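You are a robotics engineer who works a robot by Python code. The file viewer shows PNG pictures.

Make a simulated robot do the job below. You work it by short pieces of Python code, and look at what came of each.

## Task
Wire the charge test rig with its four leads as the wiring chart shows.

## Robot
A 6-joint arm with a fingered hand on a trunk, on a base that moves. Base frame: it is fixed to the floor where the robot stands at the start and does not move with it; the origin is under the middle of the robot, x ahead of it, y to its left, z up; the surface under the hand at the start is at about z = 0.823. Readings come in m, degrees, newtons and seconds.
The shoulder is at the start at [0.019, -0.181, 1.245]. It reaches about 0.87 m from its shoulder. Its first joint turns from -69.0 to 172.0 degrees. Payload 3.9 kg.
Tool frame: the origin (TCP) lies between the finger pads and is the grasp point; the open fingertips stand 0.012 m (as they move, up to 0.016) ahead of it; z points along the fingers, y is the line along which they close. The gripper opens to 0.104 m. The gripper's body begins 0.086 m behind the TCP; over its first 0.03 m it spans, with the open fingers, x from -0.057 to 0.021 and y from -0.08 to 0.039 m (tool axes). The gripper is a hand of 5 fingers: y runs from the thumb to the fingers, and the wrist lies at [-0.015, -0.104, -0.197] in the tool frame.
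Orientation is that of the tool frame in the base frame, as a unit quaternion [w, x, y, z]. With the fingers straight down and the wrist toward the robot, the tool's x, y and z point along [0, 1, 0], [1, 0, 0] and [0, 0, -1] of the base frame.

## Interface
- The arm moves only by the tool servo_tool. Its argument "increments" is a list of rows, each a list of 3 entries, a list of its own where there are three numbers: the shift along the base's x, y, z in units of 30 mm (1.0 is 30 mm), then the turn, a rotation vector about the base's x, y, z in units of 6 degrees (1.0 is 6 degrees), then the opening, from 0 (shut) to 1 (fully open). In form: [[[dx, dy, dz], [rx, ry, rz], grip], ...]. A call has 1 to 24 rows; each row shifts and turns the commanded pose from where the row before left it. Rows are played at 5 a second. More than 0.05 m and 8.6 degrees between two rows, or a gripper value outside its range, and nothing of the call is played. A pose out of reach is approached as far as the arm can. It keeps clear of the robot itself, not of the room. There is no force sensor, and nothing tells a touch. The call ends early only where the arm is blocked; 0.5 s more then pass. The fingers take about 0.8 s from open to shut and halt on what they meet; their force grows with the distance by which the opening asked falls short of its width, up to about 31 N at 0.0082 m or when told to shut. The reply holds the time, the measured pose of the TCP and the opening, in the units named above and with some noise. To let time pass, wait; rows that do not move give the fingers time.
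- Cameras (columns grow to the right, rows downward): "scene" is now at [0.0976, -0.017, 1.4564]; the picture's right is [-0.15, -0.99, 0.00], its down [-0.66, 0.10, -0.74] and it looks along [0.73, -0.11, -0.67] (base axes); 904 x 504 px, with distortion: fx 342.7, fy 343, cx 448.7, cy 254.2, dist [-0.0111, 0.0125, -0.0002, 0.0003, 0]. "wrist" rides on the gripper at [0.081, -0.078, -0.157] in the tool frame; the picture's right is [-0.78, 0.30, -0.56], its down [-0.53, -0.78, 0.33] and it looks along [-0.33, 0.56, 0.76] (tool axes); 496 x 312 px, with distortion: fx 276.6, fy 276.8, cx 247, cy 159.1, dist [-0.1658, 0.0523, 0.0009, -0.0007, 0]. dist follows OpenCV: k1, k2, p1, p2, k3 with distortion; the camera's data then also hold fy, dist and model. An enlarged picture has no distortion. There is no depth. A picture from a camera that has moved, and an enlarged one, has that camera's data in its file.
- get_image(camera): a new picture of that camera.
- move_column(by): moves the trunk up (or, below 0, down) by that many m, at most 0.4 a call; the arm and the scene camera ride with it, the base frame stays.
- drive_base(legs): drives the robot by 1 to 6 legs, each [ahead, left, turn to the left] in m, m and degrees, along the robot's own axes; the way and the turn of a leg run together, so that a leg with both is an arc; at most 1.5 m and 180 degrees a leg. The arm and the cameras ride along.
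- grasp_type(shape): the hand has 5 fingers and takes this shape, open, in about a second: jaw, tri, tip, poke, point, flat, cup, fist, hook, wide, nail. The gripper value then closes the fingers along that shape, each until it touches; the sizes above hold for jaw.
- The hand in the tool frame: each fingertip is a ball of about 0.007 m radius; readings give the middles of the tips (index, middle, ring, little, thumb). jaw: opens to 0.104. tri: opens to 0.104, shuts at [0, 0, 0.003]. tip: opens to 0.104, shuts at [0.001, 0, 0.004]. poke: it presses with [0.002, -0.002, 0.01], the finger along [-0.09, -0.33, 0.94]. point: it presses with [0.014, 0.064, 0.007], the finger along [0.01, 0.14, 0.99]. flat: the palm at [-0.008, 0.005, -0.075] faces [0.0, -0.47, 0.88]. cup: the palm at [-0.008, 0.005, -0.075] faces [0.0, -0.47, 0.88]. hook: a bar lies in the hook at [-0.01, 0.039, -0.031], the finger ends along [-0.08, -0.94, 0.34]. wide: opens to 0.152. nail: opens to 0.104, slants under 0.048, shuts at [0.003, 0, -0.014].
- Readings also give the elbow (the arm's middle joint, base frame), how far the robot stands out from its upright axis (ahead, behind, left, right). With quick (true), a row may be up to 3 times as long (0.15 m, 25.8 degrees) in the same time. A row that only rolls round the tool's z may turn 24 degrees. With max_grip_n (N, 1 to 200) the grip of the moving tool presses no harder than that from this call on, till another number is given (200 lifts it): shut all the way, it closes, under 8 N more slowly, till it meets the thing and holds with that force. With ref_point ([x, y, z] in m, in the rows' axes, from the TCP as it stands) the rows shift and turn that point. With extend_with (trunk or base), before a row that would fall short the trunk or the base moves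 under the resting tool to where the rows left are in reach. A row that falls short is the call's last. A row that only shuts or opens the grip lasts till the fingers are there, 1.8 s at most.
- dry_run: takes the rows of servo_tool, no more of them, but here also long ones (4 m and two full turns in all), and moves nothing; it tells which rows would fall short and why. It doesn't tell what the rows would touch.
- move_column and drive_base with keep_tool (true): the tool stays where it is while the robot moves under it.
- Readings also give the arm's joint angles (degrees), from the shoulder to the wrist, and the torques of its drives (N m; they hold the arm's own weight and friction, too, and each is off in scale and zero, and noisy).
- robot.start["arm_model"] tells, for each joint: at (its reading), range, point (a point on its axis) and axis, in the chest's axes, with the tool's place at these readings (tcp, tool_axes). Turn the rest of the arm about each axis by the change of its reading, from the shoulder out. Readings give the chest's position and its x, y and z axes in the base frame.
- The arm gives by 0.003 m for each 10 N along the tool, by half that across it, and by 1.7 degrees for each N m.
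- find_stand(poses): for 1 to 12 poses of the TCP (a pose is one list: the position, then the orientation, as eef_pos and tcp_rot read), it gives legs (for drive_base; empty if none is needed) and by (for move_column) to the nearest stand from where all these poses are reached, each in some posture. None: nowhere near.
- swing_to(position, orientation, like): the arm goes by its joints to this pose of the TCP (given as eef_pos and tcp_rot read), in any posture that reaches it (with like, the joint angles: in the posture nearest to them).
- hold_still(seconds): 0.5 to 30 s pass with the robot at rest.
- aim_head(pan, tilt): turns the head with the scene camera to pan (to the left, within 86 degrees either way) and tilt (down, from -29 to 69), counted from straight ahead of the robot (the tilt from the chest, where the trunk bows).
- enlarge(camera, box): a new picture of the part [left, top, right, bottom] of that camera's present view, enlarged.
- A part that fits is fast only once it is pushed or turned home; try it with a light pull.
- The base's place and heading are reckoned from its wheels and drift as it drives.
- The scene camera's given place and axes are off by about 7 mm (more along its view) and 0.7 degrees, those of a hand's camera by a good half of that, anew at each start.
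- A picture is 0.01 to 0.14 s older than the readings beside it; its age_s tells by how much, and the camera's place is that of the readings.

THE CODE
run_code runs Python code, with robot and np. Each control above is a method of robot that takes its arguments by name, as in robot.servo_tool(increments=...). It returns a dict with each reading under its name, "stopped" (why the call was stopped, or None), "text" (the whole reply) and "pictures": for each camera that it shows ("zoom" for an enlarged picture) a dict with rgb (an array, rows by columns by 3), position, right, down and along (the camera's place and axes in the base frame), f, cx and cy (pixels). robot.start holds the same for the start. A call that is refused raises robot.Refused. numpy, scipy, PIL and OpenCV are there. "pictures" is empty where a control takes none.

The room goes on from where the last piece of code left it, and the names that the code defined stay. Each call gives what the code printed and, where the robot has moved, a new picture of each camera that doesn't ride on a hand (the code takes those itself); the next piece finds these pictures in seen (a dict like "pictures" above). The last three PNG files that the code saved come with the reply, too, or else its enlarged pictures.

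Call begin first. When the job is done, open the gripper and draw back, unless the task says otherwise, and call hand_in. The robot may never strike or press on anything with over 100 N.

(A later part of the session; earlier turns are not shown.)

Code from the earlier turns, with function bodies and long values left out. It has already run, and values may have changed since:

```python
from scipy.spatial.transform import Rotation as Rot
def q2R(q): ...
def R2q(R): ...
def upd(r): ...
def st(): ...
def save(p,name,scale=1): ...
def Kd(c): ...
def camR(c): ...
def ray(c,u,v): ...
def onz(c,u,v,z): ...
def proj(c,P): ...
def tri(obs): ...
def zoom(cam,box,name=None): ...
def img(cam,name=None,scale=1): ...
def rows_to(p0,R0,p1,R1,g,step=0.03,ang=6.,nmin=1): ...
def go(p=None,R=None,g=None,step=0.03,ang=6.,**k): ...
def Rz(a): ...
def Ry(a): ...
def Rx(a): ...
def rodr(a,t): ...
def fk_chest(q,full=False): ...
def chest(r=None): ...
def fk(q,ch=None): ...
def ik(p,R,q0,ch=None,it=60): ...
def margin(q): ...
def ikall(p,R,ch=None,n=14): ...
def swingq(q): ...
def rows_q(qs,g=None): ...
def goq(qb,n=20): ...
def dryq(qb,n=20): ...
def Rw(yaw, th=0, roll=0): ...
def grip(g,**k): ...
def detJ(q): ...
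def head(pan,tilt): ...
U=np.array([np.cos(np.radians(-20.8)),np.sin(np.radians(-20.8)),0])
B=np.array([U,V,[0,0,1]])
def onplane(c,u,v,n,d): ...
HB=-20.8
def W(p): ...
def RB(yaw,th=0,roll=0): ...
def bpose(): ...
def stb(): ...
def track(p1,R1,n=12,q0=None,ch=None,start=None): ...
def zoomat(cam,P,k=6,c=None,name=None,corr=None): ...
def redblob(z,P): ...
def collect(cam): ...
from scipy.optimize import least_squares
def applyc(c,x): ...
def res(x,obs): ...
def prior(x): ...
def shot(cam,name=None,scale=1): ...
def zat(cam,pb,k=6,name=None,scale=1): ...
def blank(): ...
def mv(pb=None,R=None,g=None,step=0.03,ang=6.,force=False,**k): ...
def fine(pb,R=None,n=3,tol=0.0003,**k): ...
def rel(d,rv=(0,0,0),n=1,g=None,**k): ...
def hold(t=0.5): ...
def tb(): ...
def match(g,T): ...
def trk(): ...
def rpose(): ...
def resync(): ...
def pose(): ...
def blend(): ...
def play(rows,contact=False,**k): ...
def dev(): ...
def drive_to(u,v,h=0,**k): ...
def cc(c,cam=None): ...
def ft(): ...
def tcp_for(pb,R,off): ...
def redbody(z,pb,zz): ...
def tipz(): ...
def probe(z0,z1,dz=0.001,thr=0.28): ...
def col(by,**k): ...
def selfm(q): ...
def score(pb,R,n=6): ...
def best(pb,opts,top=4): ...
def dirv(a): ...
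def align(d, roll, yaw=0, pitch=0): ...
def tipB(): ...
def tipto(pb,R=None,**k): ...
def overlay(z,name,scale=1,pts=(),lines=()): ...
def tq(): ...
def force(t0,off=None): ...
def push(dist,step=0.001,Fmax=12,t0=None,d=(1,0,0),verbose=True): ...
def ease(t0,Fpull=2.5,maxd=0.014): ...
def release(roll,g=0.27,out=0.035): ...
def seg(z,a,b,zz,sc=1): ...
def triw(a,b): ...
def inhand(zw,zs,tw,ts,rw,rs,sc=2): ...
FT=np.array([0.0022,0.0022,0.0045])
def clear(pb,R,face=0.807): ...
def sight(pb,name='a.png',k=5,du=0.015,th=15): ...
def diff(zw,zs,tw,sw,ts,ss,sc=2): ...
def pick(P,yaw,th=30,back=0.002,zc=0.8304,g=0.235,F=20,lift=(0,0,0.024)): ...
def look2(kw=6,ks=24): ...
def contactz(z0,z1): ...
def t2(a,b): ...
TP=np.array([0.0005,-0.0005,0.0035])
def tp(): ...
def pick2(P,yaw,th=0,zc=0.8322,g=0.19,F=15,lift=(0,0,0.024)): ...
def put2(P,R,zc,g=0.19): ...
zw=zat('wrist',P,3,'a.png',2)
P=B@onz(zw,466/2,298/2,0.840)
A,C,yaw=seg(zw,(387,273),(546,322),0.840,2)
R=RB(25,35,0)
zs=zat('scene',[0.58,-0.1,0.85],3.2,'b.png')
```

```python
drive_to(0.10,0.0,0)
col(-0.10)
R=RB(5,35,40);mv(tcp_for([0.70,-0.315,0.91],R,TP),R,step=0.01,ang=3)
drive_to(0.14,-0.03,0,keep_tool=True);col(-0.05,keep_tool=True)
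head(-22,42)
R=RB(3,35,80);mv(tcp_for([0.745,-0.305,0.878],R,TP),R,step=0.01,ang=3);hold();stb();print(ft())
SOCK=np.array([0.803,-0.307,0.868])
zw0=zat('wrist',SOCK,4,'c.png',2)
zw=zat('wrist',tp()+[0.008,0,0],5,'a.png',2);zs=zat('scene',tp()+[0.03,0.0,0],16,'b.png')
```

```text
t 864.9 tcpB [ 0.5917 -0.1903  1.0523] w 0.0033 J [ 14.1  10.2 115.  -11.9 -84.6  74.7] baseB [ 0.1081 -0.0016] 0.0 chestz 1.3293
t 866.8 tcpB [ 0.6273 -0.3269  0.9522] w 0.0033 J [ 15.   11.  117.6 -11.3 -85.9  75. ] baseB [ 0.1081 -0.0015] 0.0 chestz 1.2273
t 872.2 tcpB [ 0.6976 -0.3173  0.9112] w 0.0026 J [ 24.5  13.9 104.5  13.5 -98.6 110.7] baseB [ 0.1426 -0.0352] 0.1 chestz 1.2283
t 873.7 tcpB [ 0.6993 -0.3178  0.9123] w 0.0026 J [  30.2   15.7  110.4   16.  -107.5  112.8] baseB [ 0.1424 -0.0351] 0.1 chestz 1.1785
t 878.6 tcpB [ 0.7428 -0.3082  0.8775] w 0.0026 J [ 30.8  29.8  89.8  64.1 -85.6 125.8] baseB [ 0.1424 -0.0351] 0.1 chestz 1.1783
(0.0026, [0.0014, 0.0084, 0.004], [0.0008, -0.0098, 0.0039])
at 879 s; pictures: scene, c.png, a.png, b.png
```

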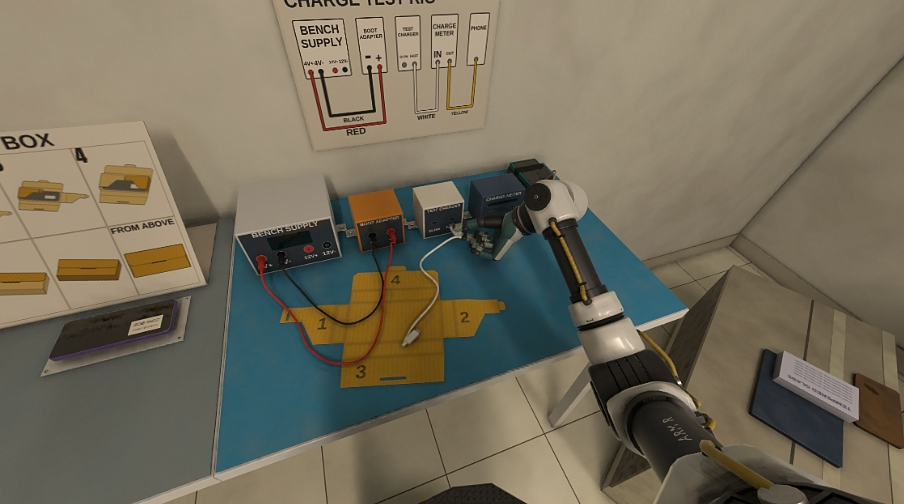

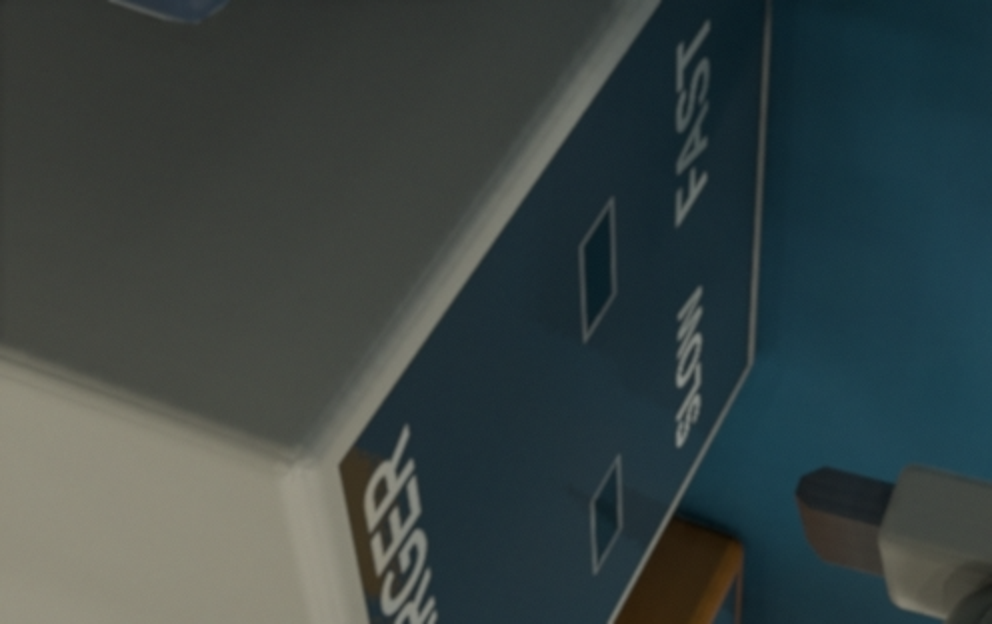

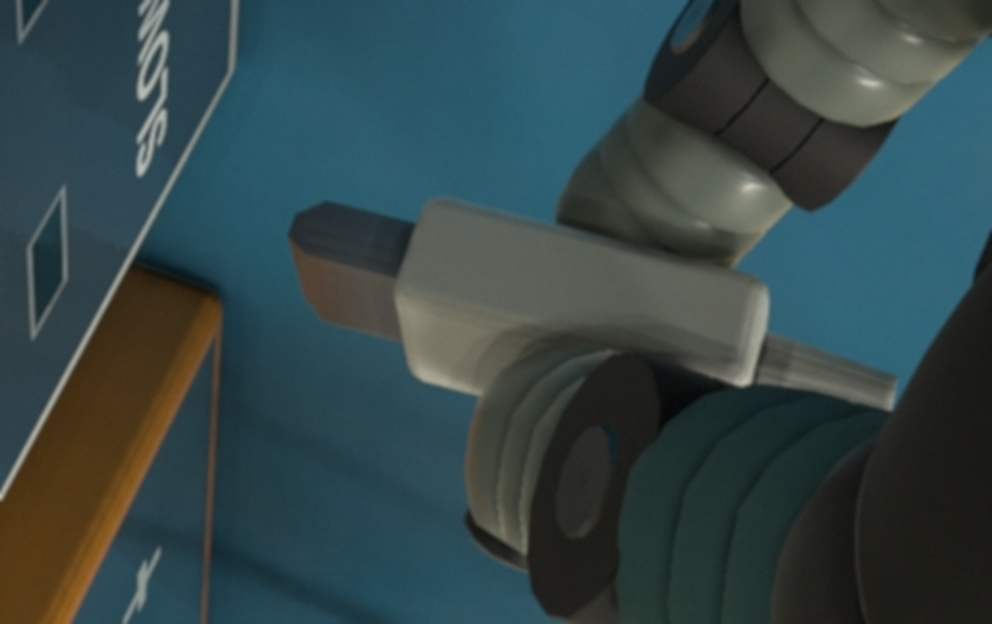

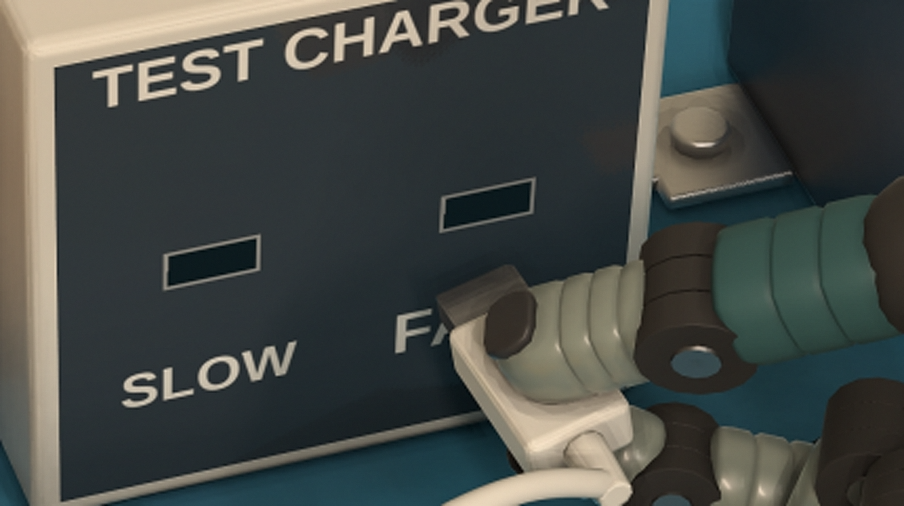

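```python
def mpt(name,D):
    # name: part + side(L/R) + (T/B); parts: t tip, c chamfer start, m metal root, f body front, r body rear
    Lm,Wm,Tm,ch,Lb,Wb,Tb=D;p,sy,sz=name[0],{'L':1,'R':-1,'C':0}[name[1]],{'T':1,'B':-1,'C':0}[name[2]]
    if p=='t': return np.array([0,sy*(Wm/2-ch*0.6),sz*(Tm/2-ch*0.6)])
    if p=='c': return np.array([-ch,sy*Wm/2,sz*Tm/2])
    if p=='m': return np.array([-Lm,sy*Wm/2,sz*Tm/2])
    if p=='f': return np.array([-Lm,sy*Wb/2,sz*Tb/2])
    if p=='r': return np.array([-Lm-Lb,sy*Wb/2,sz*Tb/2])
DA=np.array([9,12,4.5,2,25,16,9])/1000
def fitplug(zw,zs,pw,ps,D0,free=False,R00=None,P00=None):
    R00=np.eye(3) if R00 is None else R00;P00=tp()+[0.024,0,0] if P00 is None else P00
    a=W(P00)-zw['position'];b=W(P00)-zs['position'];nrm=np.cross(a,b);nrm/=np.linalg.norm(nrm)
    def unpack(x): return P00+x[:3],Rot.from_rotvec(x[3:6]).as_matrix()@R00,D0+x[7:14]
    def f(x):
        P,R,D=unpack(x);out=[]
        for k,uv in pw.items(): out+=list((proj(zw,W(P+R@mpt(k,D)))[0]-np.array(uv)/2)/zw['f']*np.linalg.norm(a)*1000)
        for k,uv in ps.items(): out+=list((proj(zs,W(P+R@mpt(k,D))+x[6]*nrm)[0]-np.array(uv))/zs['f']*np.linalg.norm(b)*1000)
        return np.r_[out,x[7:14]*(100 if free else 3000)]
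    s=least_squares(f,np.zeros(14),x_scale=0.01);P,R,D=unpack(s.x);r=s.fun[:-7]
    print('tip',P,'yaw,pitch(+down),roll',np.round(Rot.from_matrix(R).as_euler('ZYX',degrees=True),1),'skew',round(s.x[6]*1000,1),'dims',np.round(D*1000,1),'rms',round(np.sqrt(np.mean(r**2)),2),'max',round(np.abs(r).max(),2))
    p,Rt=pose();return Rt.T@(W(P)-p),Rt.T@B.T@R,D
pw=dict(cRB=(328,201),mRB=(413,224),mRT=(397,278),cRT=(305,253),tRB=(296,214),tRT=(289,236),cLT=(322,320),mLT=(402,338),tLT=(300,293),fRB=(430,198),fRT=(395,293),rRB=(770,280),rRT=(750,387),fLT=(412,378))
ps=dict(tLT=(436,297),tRT=(513,265),fLT=(450,335),rLT=(524,441),rRT=(624,398),rRB=(632,438),rLB=(531,475))
TIP,PR,DA=fitplug(zw,zs,pw,ps,DA,True);DIR=PR[:,0]
P,e=triw((zw0,598/2,270/2),(zs,487.5,205));SOCK=B@P;print(SOCK,e)
print('sock corners',[np.round((B@onplane(zs,*uv,U,SOCK[0])-SOCK)*1000,1) for uv in ((441,197),(535,178),(534,213),(440,232))],seg(zs,(212,262),(487.5,205),SOCK[2]))
def alignR(yaw=0,pitch=0,roll=0): return Rz(yaw+HB)@Ry(pitch)@Rx(roll)@PR.T
R=alignR();print(Rot.from_matrix(B@R@np.diag([1,-1,-1])).as_euler('ZXY',degrees=True),score(tcp_for(SOCK+[0.02,0,0],R,TIP),R),tcp_for(SOCK,R,TIP))
```

```text
tip [ 0.7678 -0.3056  0.8787] yaw,pitch(+down),roll [  3.   -1.5 -12. ] skew 0.5 dims [ 8.9 13.3  3.9  1.8 24.8 15.3  7.6] rms 0.39 max 1.04
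[ 0.7928 -0.318   0.869 ] [-0.0003 -0.0001 -0.0003]
sock corners [array([-0. ,  7.2,  3. ]), array([-0. , -7.5,  2.5]), array([ 0. , -7.7, -4.2]), array([-0. ,  7. , -3.7])] (array([ 0.7935, -0.2761,  0.869 ]), array([ 0.7922, -0.318 ,  0.869 ]), np.float64(88.24569788812518))
[-147.5582   87.5051  112.8887] (np.float64(23.657738591738575), array([ 40.7872,  27.6829,   0.    ,  67.9691,  71.9237, -82.2895, 119.2625])) [ 0.7677 -0.3191  0.8682]
at 879 s; pictures: none, as the robot has not moved
```

```python
print(seg(zw0,(606,515),(598,270),0.869,2))
YAW=-1.0
R=alignR(YAW,0,-2.5)
tipto(SOCK+[-0.016,0,0.004],R,step=0.005,ang=2);t0=tq()
tipto(SOCK+[-0.010,0,0.0],R,step=0.002);print(force(t0),dev())
tipto(SOCK+[-0.004,0,0.0],R,step=0.002);hold();print(force(t0),dev());stb()
zw,zs=look2()
```

```text
(array([ 0.7939, -0.2766,  0.869 ]), array([ 0.7928, -0.3181,  0.869 ]), np.float64(88.37917707845686))
[-0.062   0.1973 -0.004 ] [-0.2 -0.9 -1.2]
[-0.2054  0.0452 -0.014 ] [-0.2  0.8  0.2]
t 883.3 tcpB [ 0.7636 -0.3185  0.8683] w 0.0026 J [ 33.8  29.8  79.9  70.9 -81.6 125.7] baseB [ 0.1424 -0.0351] 0.1 chestz 1.1783
at 883 s; pictures: scene, a.png, b.png
```

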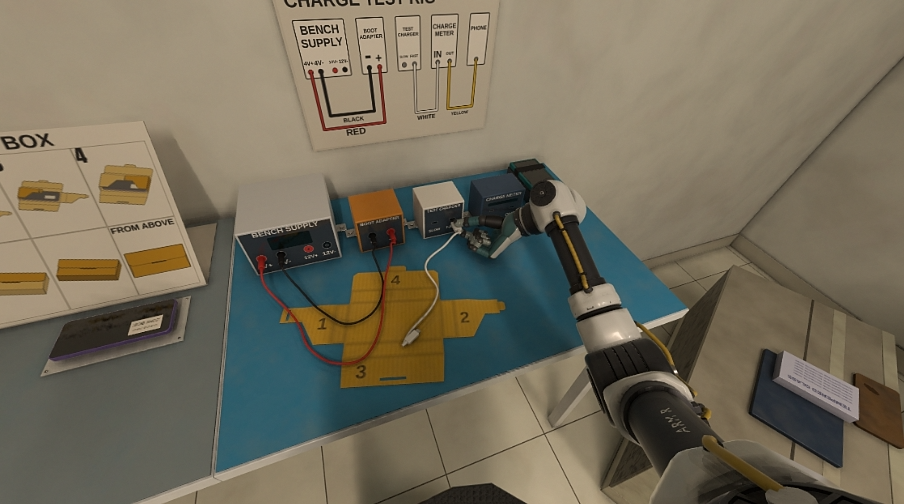

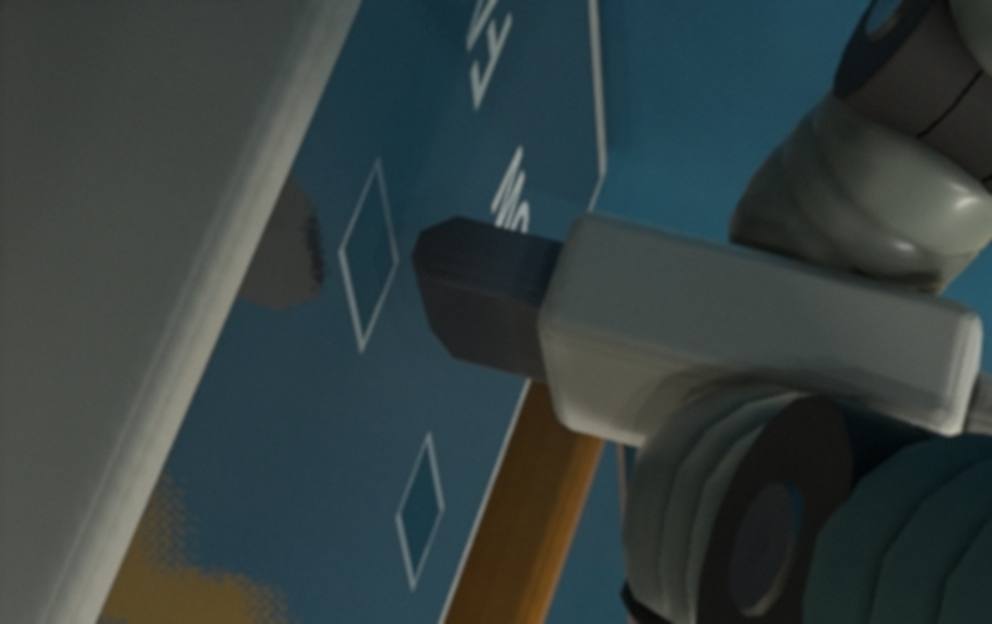

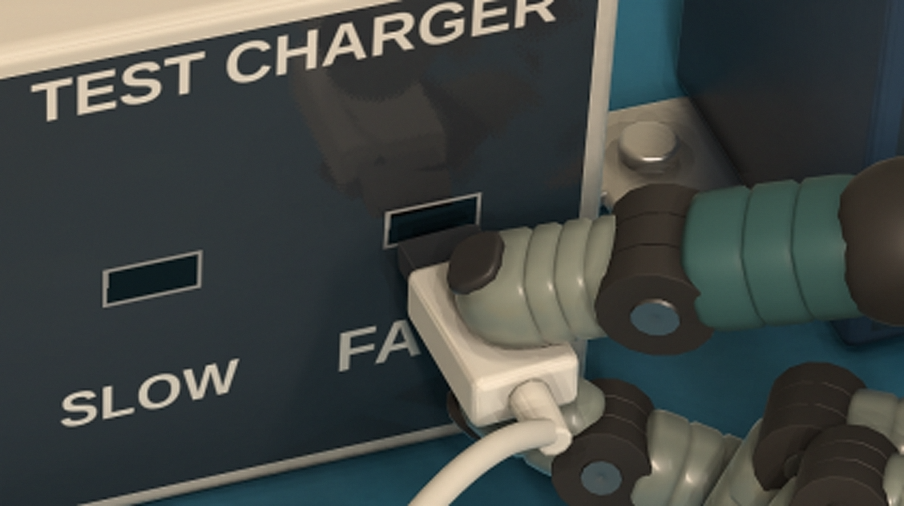

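```python
d=diff(zw,zs,(424.5,279.5),(369,255.5),(438,239),(433,220))
SOCK=tipB()+d
rel([d[0]-0.001,d[1],d[2]],n=2);hold()
zw,zs=look2()
```

```text
socket - tip mm [ 3.62 -0.86 -0.22] skew diff [0.33 0.05 0.32]
at 885 s; pictures: scene, a.png, b.png
```

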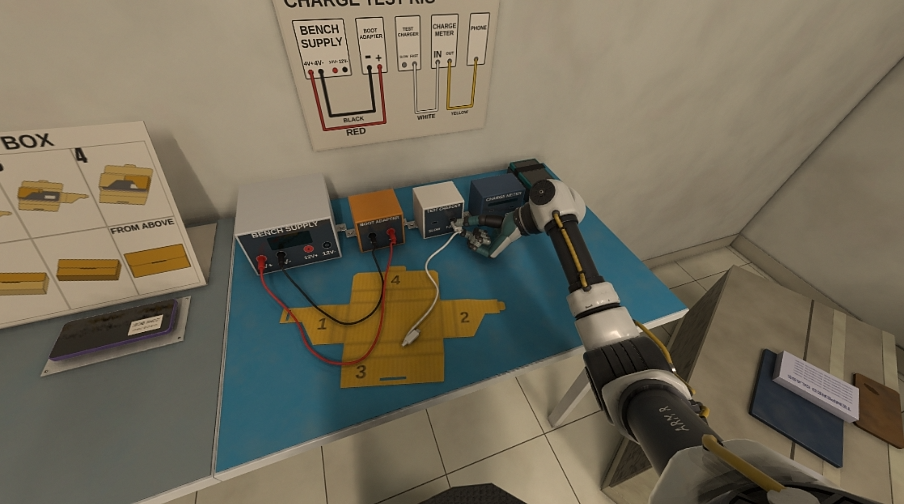

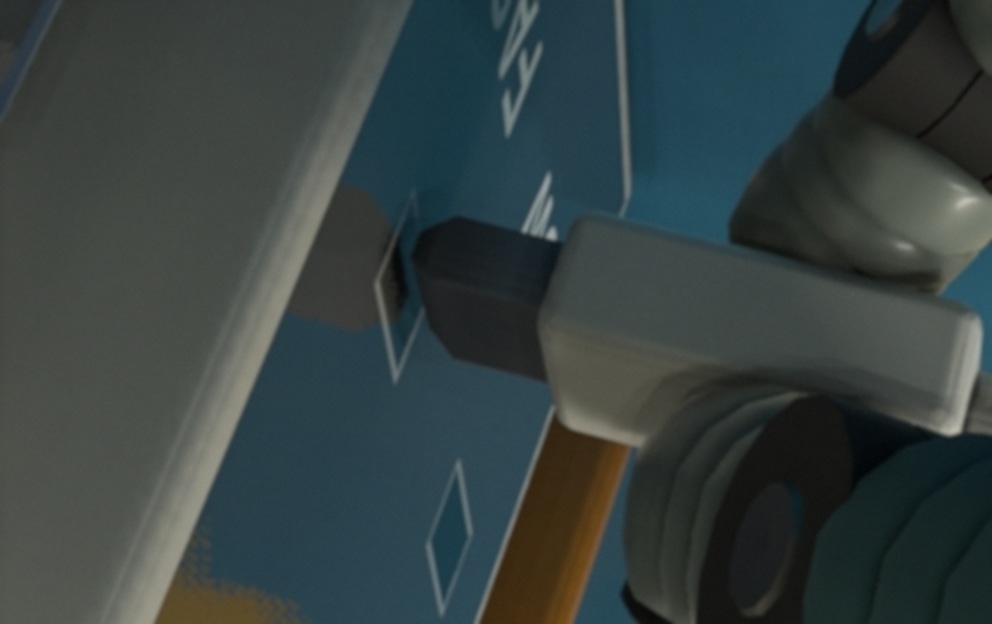

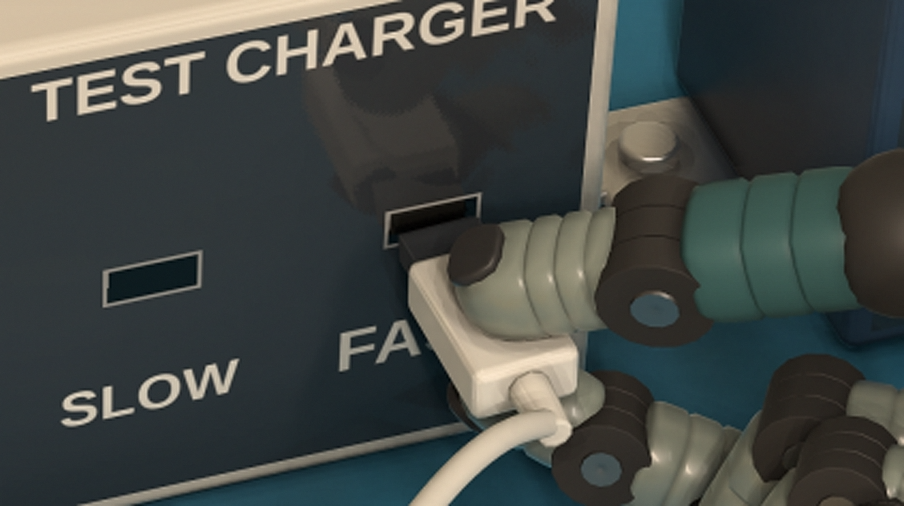

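```python
d=diff(zw,zs,(424.5,279.5),(404,286),(439,231),(433,220))
SOCK=tipB()+d
rel([0,d[1],d[2]]);hold()
t0=push(0.005,0.001,5)
zw,zs=look2()
```

```text
socket - tip mm [1.15 0.32 0.62] skew diff [0.34 0.06 0.33]
[-0.2 -0.1  0. ] [ 0.4  2.5 -0.7] [ 0.7  0.2 -0.3]
[ 0.8 -0.1  0. ] [-0.5  2.7 -0.7] [0.2 0.4 0. ]
[ 1.8 -0.1  0. ] [-0.2 -1.1 -0.2] [ 2.2  0.8 -0.5]
[ 2.8 -0.1  0. ] [-0.7 -1.2 -1.3] [ 3.2  0.2 -0.2]
[ 3.8 -0.1  0. ] [-1.2 -1.6 -1.5] [ 4.   0.8 -0.2]
at 888 s; pictures: scene, a.png, b.png
```

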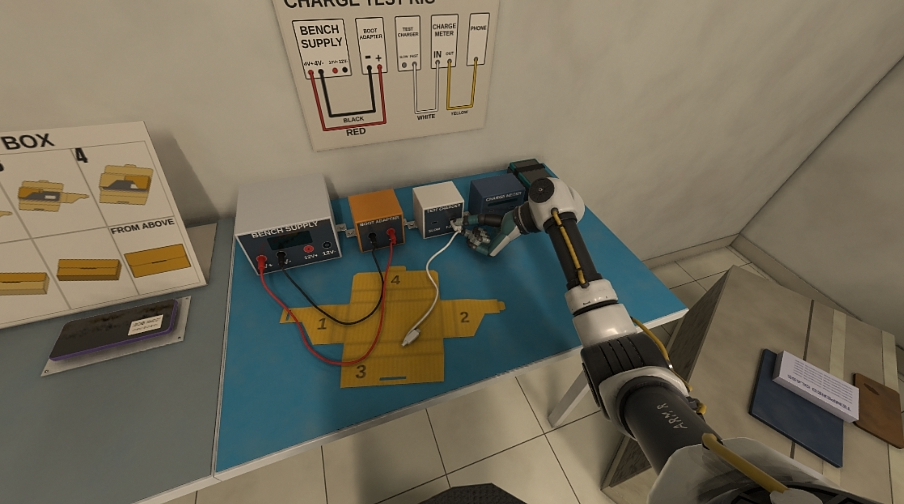

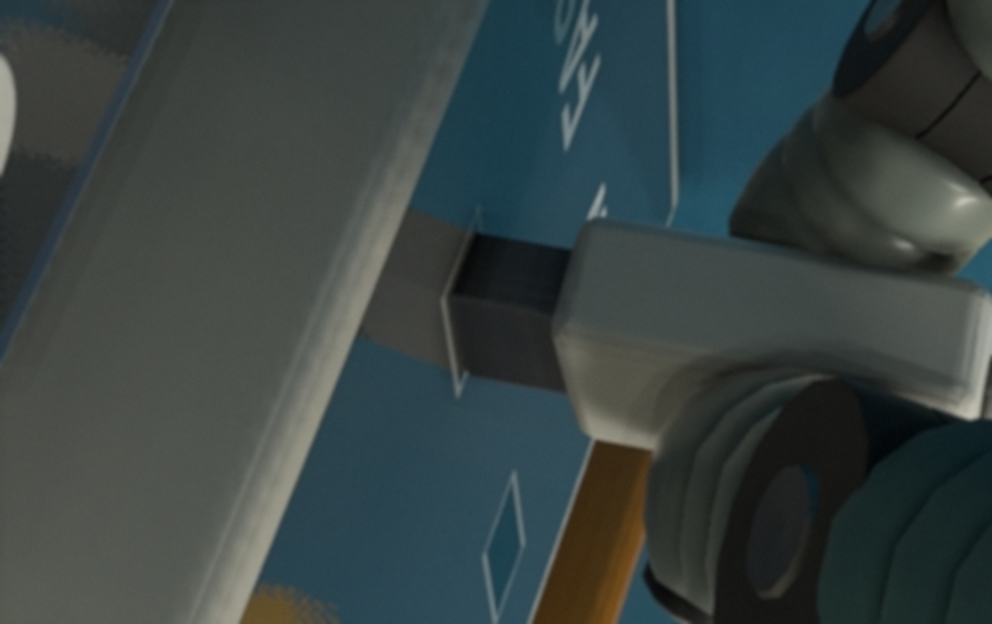

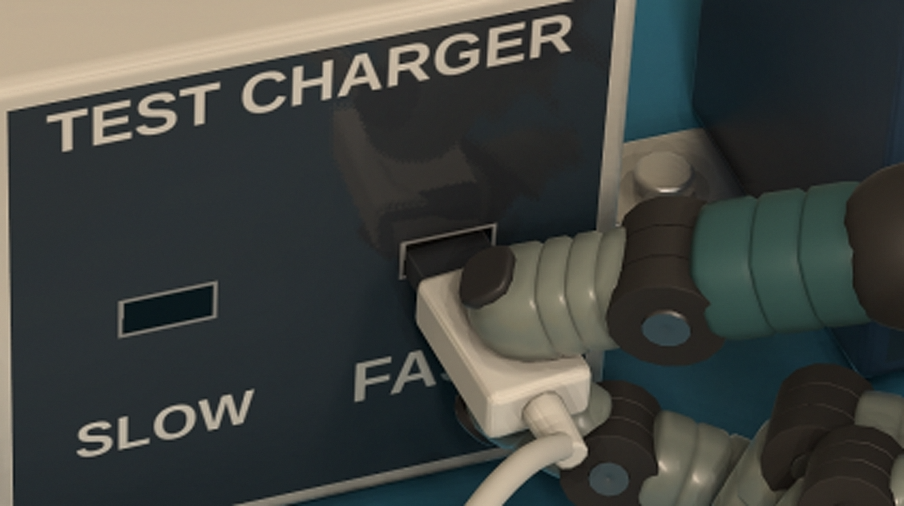

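```python
grip(0,max_grip_n=30)
push(0.006,0.001,12,t0)
zw,zs=look2();print(ft())
```

```text
[ 4.8 -0.1  0. ] [-2.  -0.5 -1. ] [ 3.2 -0.4  1.8]
[ 5.8 -0.1  0. ] [-1.8 -1.1 -1.2] [6.3 0.6 0.8]
[ 6.8 -0.1  0. ] [-2.8 -1.1 -1.2] [7.  0.8 0.1]
[ 7.8 -0.1  0. ] [-3.6 -2.2 -1.3] [8.6 1.  1. ]
[ 8.8 -0.1  0. ] [-4.4 -2.1 -1.4] [9.2 0.9 1.1]
[ 9.8 -0.1  0. ] [-3.3 -2.5 -2.7] [10.8  1.3  0.4]
(0.0013, [0.0011, 0.0091, 0.0037], [-0.0006, -0.0076, 0.0028])
at 892 s; pictures: scene, a.png, b.png
```

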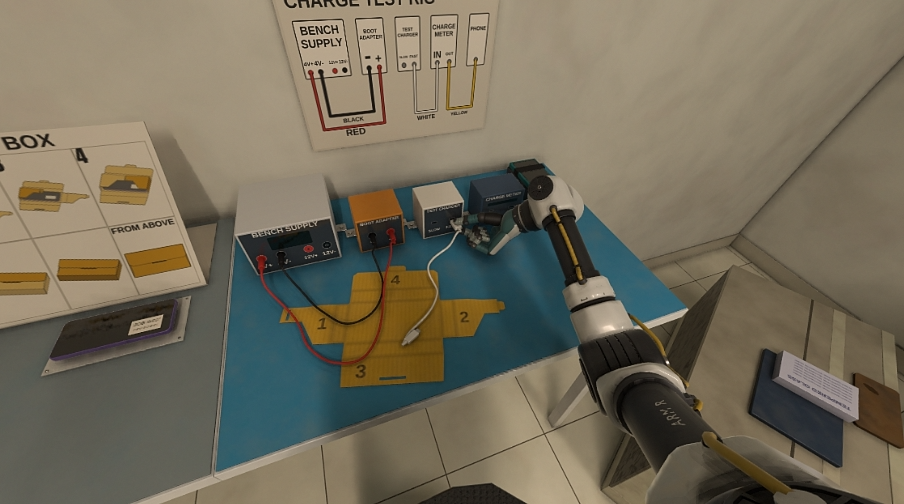

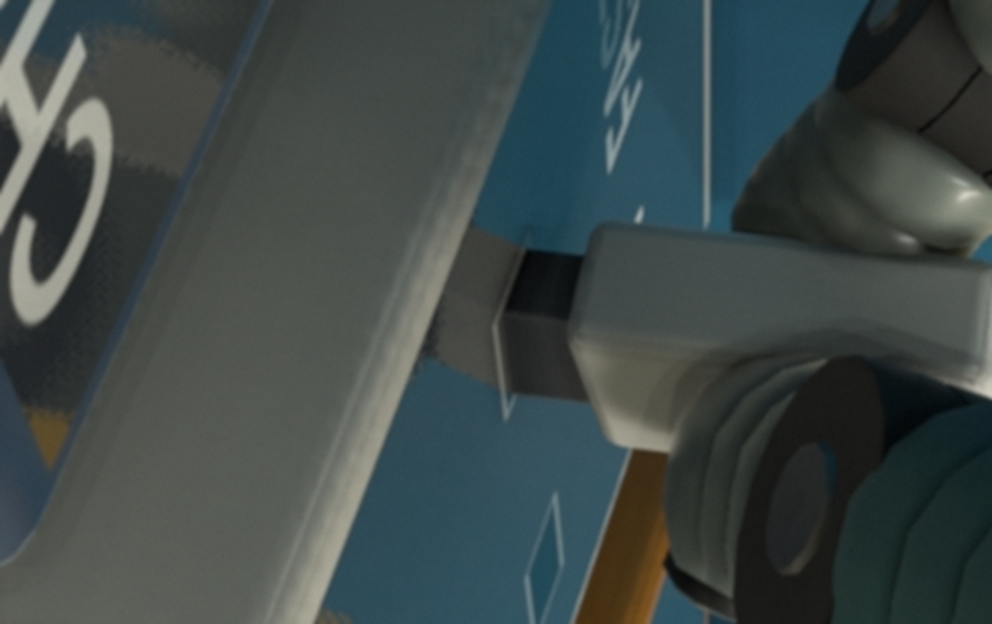

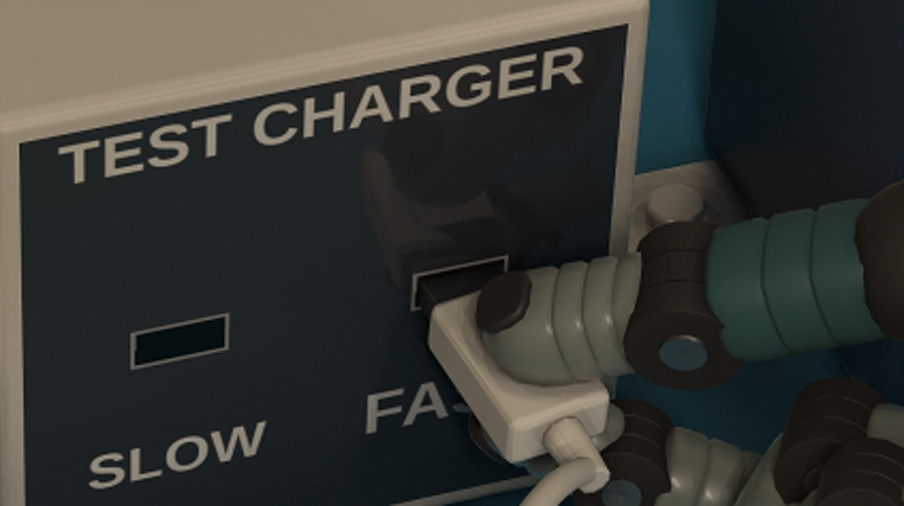

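```python
for i in range(3):
    rel([0,0.0005,0.001],contact=True);print(dev(),np.round(force(t0),1))
zw,zs=look2();print(ft())
```

```text
[-3.1 -2.4 -3.2] [11.7  2.1  0.4]
[-3.6 -3.  -2. ] [12.8  1.8  0.5]
[-4.2 -2.3 -2.6] [10.4  1.2  2.4]
(0.0013, [0.0011, 0.0091, 0.0037], [0.001, -0.0074, 0.0034])
at 893 s; pictures: scene, a.png, b.png
```

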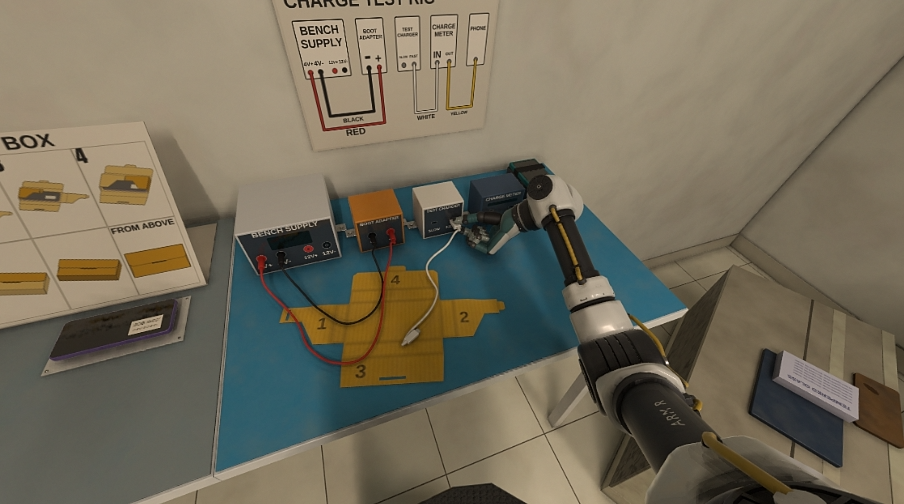

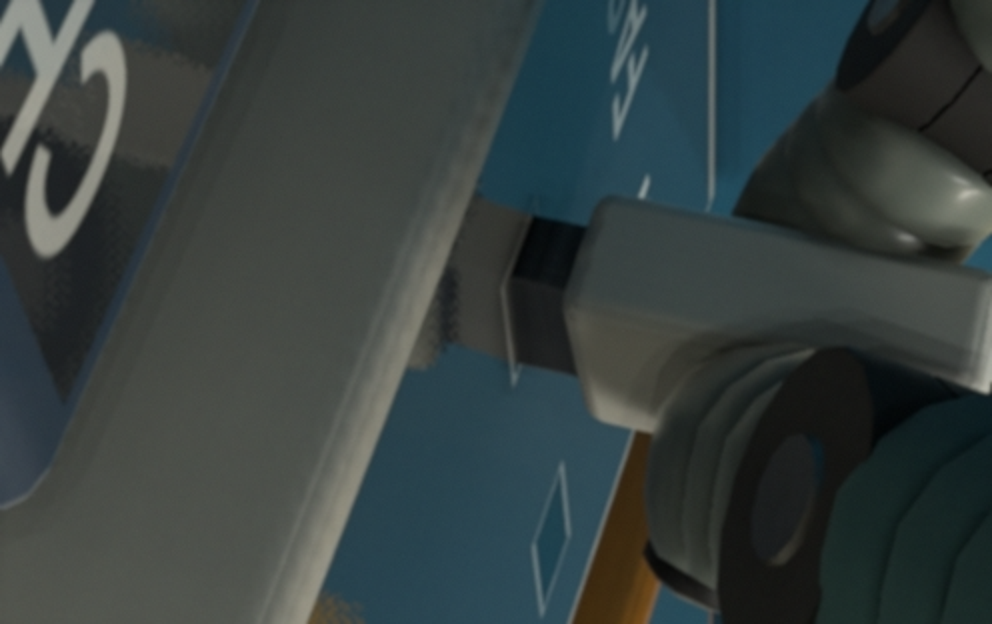

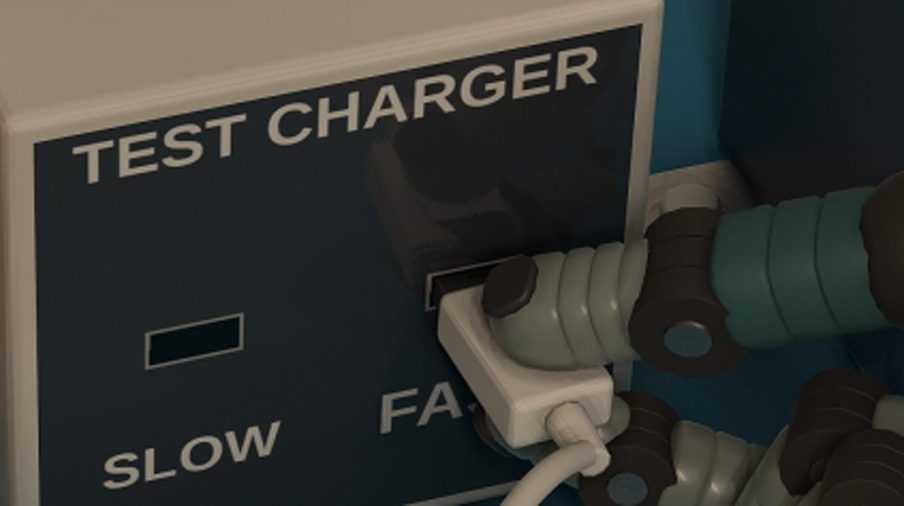

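```python
push(0.008,0.001,20,t0,d=(1,0.15,0.2))
zw,zs=look2();print(ft())
```

```text
[10.8  1.5  3.2] [-5.2 -2.3 -2.7] [12.7  2.2  1.1]
[11.8  1.7  3.4] [-5.6 -2.9 -2.9] [14.6  2.1  1.2]
[12.8  1.8  3.6] [-5.1 -2.8 -3.5] [13.2  2.1  2. ]
[13.8  2.   3.8] [-5.2 -2.8 -3. ] [12.5  1.7  2.1]
[14.8  2.1  4. ] [-4.9 -2.7 -3.2] [13.9  1.6  2.4]
[15.8  2.3  4.2] [-5.8 -2.8 -3.5] [15.   1.7  1.8]
[16.8  2.4  4.4] [-6.7 -2.7 -3.6] [15.1  1.7  2.5]
[17.8  2.6  4.6] [-7.5 -2.6 -4.6] [18.4  1.1  2.4]
(0.0011, [0.0011, 0.0091, 0.0037], [0.0001, -0.0086, 0.0023])
at 897 s; pictures: scene, a.png, b.png
```

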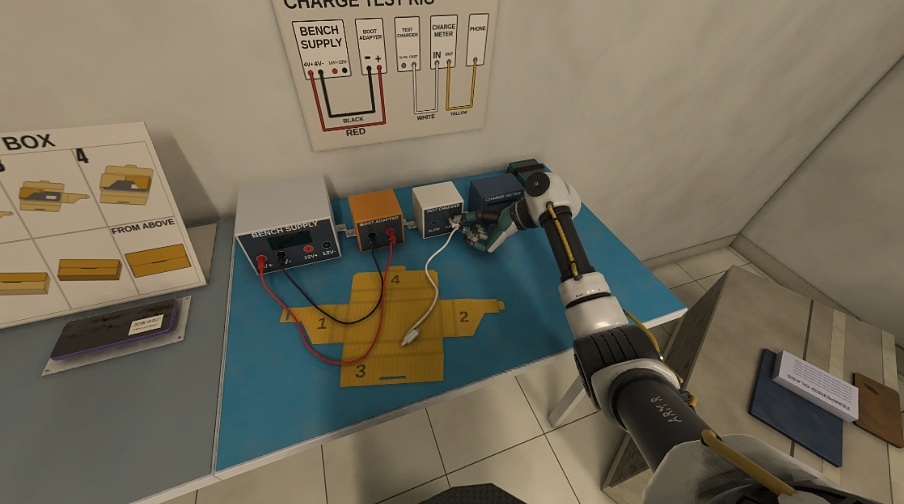

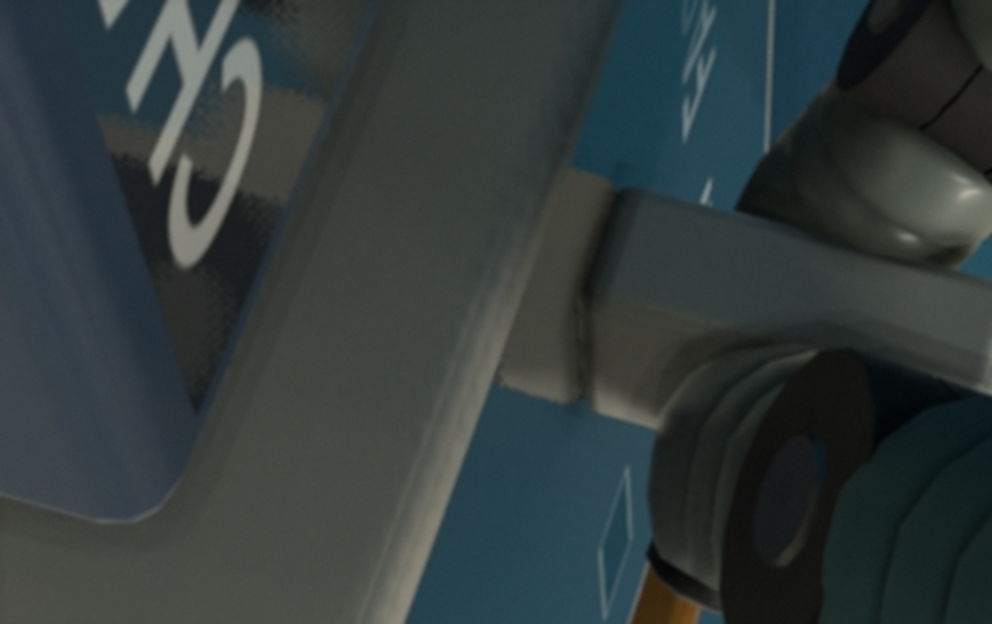

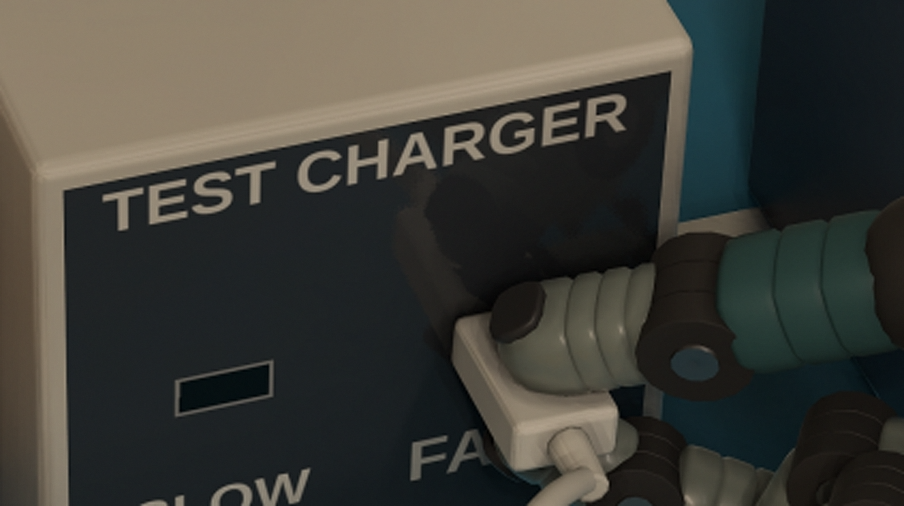

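```python
rel([-0.007,-0.002,-0.0035],n=5,contact=True);print(np.round(force(t0),1),dev())
for i in range(3): rel([-0.001,0,0],contact=True);print(np.round(force(t0),1),dev())
a=zat('wrist',SOCK-[0.008,0,0],6)
rel([0.002,0,0.001],contact=True)
def release2():
    grip(0,max_grip_n=5);grip(0.11,max_grip_n=200);hold();print(ft(),dev())
    rel([-0.002,-0.022,0.001],n=6,contact=True);print(dev())
    rel([-0.012,-0.012,0.025],n=4,contact=True)
release2()
b=zat('wrist',SOCK-[0.008,0,0],6);save(np.hstack([a['rgb'],b['rgb']]),'a.png',1.5)
mv([0.72,-0.40,0.94],RB(5,35,55))
zs=zat('scene',[0.66,-0.24,0.84],4,'b.png')
```

```text
[ 6.2 -0.7  0.4] [-0.5 -0.7 -0.9]
[ 3.5 -0.4  0.4] [ 0.3 -0.6 -1. ]
[ 1.1 -1.2  1.3] [ 1.3 -0.7 -1.1]
[-1.4 -0.9  2. ] [ 1.6  0.1 -1.5]
(0.0116, [0.0009, 0.0139, 0.005], [0.0007, -0.014, 0.0028]) [-0.9 -0.3 -1. ]
[ 1.7  0.1 -0.6]
at 908 s; pictures: scene, a.png, b.png
```

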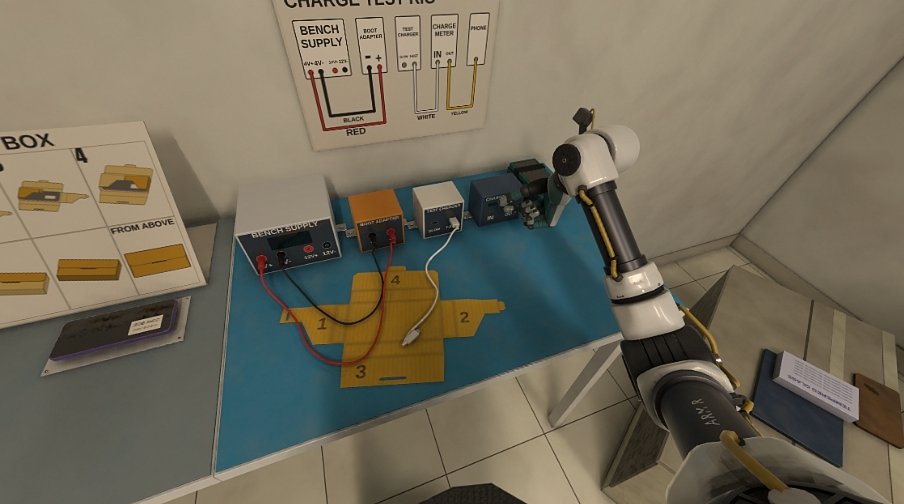

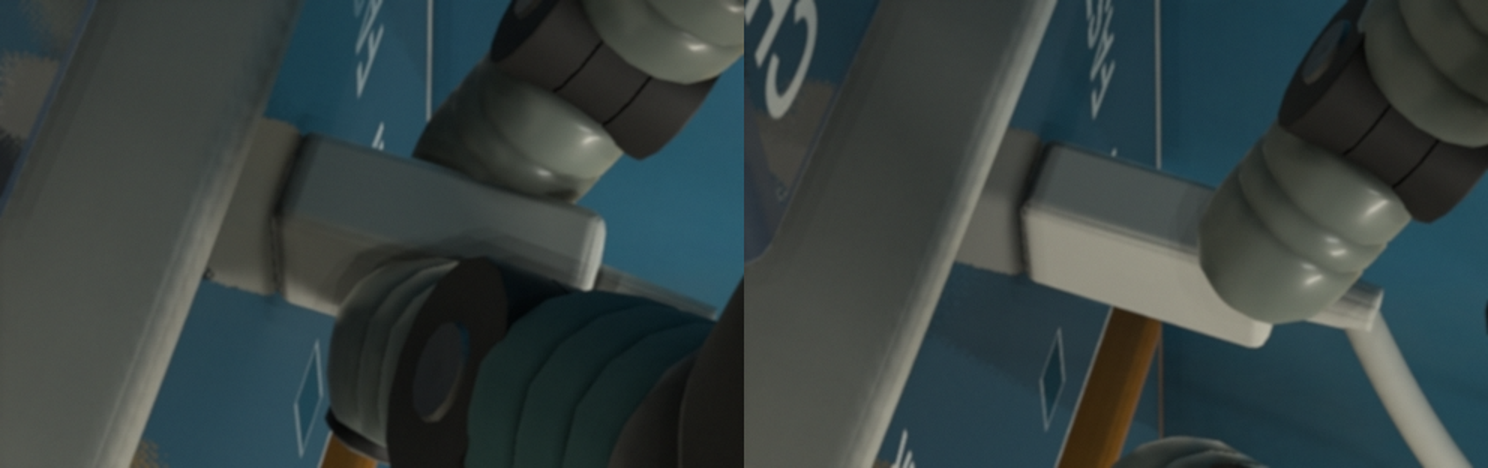

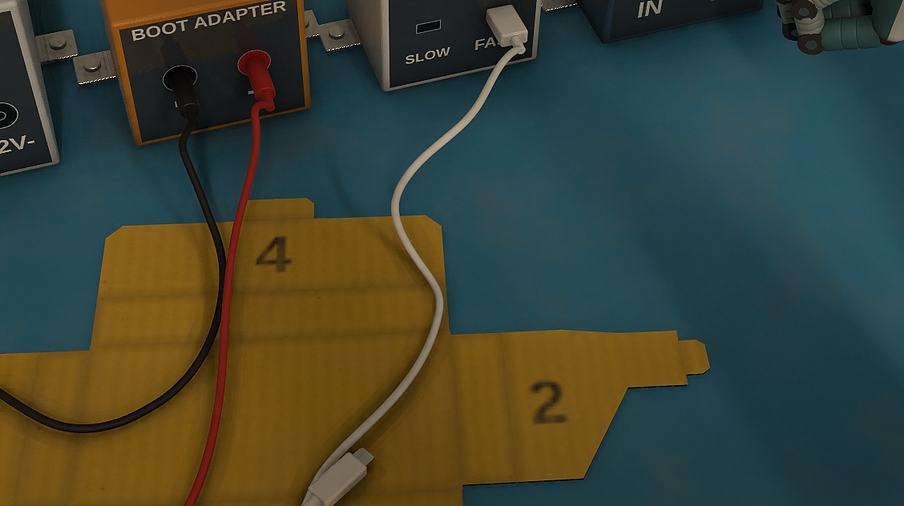

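```python
P=B@onz(zs,340,480,0.829);print(P)
col(0.05)
mv([0.64,-0.34,0.95],RB(40,25,10))
drive_to(0.04,0.05,0)
head(-10,52)
upd(robot.grasp_type(shape='poke'));grip(0)
R=RB(100,0,-10);mv(tcp_for([P[0],P[1]-0.05,0.885],R,FT),R);stb()
zw=zat('wrist',P,2.5,'a.png',2);zs=zat('scene',P+[0.03,0,0],7,'b.png')
```

```text
[ 0.5613 -0.1508  0.829 ]
t 908.8 tcpB [ 0.7212 -0.3987  0.988 ] w 0.0116 J [ 34.6  36.1  94.6  49.5 -97.9 118.7] baseB [ 0.1424 -0.0351] 0.1 chestz 1.2272
t 912.9 tcpB [ 0.6393 -0.3411  0.9497] w 0.0116 J [  19.6   20.1  118.9   11.1 -101.5   65.9] baseB [0.0356 0.0556] -0.2 chestz 1.227
t 918.8 tcpB [ 0.5582 -0.2013  0.8898] w 0.0 J [ 14.6  11.8 114.3  17.7 -78.7  -3.6] baseB [0.0354 0.0557] -0.2 chestz 1.2277
at 919 s; pictures: scene, a.png, b.png
```

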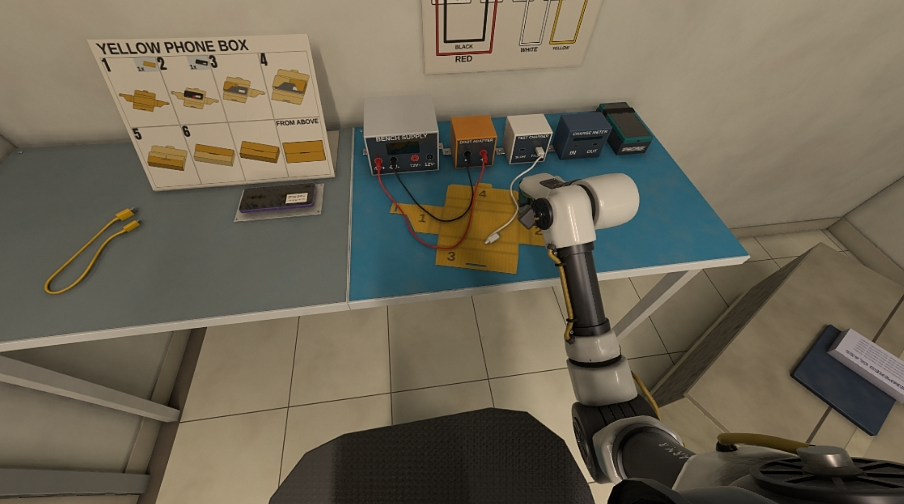

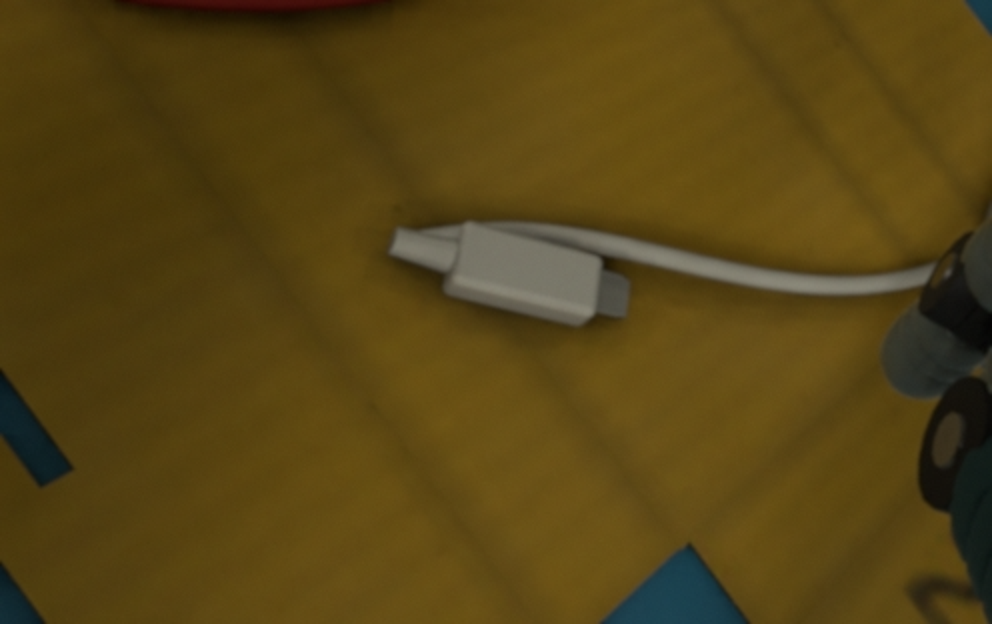

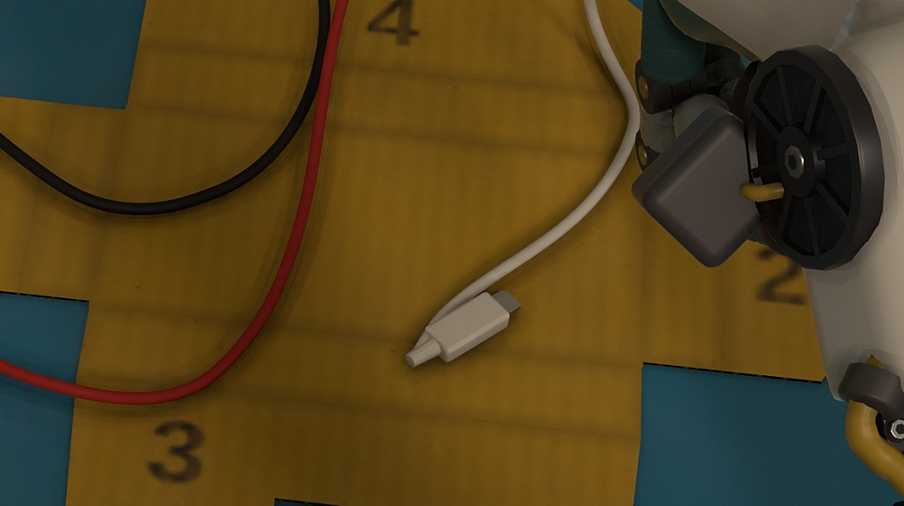

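```python
A,C,yaw=seg(zw,(598,287),(462,246),0.8325,2);tl=B@onz(zw,394/2,241/2,0.829);print(A,C,yaw,tl)
R=RB(80,0,-15)
rad=0.031
def arc(a): return np.r_[(tl+rad*dirv(a))[:2],0.8357]
a0=yaw+30
mv(tcp_for(arc(a0)+[0,0,0.015],R,FT),R,step=0.015);mv(tcp_for(arc(a0),R,FT),R,step=0.004)
ims=[]
for a in np.arange(a0-10,a0-101,-10):
    mv(tcp_for(arc(a),R,FT),R,step=0.003,contact=True)
print(dev())
rel([0,0,0.04],n=3);rel([0,-0.04,0.01],n=2)
zw=zat('wrist',tl+0.02*dirv(-120),2.5,'a.png',2);zs=zat('scene',tl+[0.03,0,0],7,'b.png')
```

```text
[ 0.5691 -0.1593  0.8325] [ 0.5589 -0.1365  0.8325] -65.98980802702431 [ 0.554  -0.1276  0.829 ]
Traceback (most recent call last):
  File "code136", line 7, in <module>
    mv(tcp_for(arc(a0)+[0,0,0.015],R,FT),R,step=0.015);mv(tcp_for(arc(a0),R,FT),R,step=0.004)
    ~~^^^^^^^^^^^^^^^^^^^^^^^^^^^^^^^^^^^^^^^^^^^^^^^^
  File "code28", line 21, in mv
    if not t.startswith('every'): raise RuntimeError(f'dry q={np.round(q[idx])} '+t.split('\n')[0])
                                  ^^^^^^^^^^^^^^^^^^^^^^^^^^^^^^^^^^^^^^^^^^^^^^^^^^^^^^^^^^^^^^^^^
RuntimeError: dry q=[ 12. -11. 105. -18. -63.   7.] would fall short: row 3, 4 (row 3: the arm would meet the robot's body; short by 0.005 m and 2.0 degrees; the last pose is in reach with the trunk moved by 0.1 m; with extend_with the robot looks for a place from which the rows are in reach)
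at 919 s; pictures: scene
```

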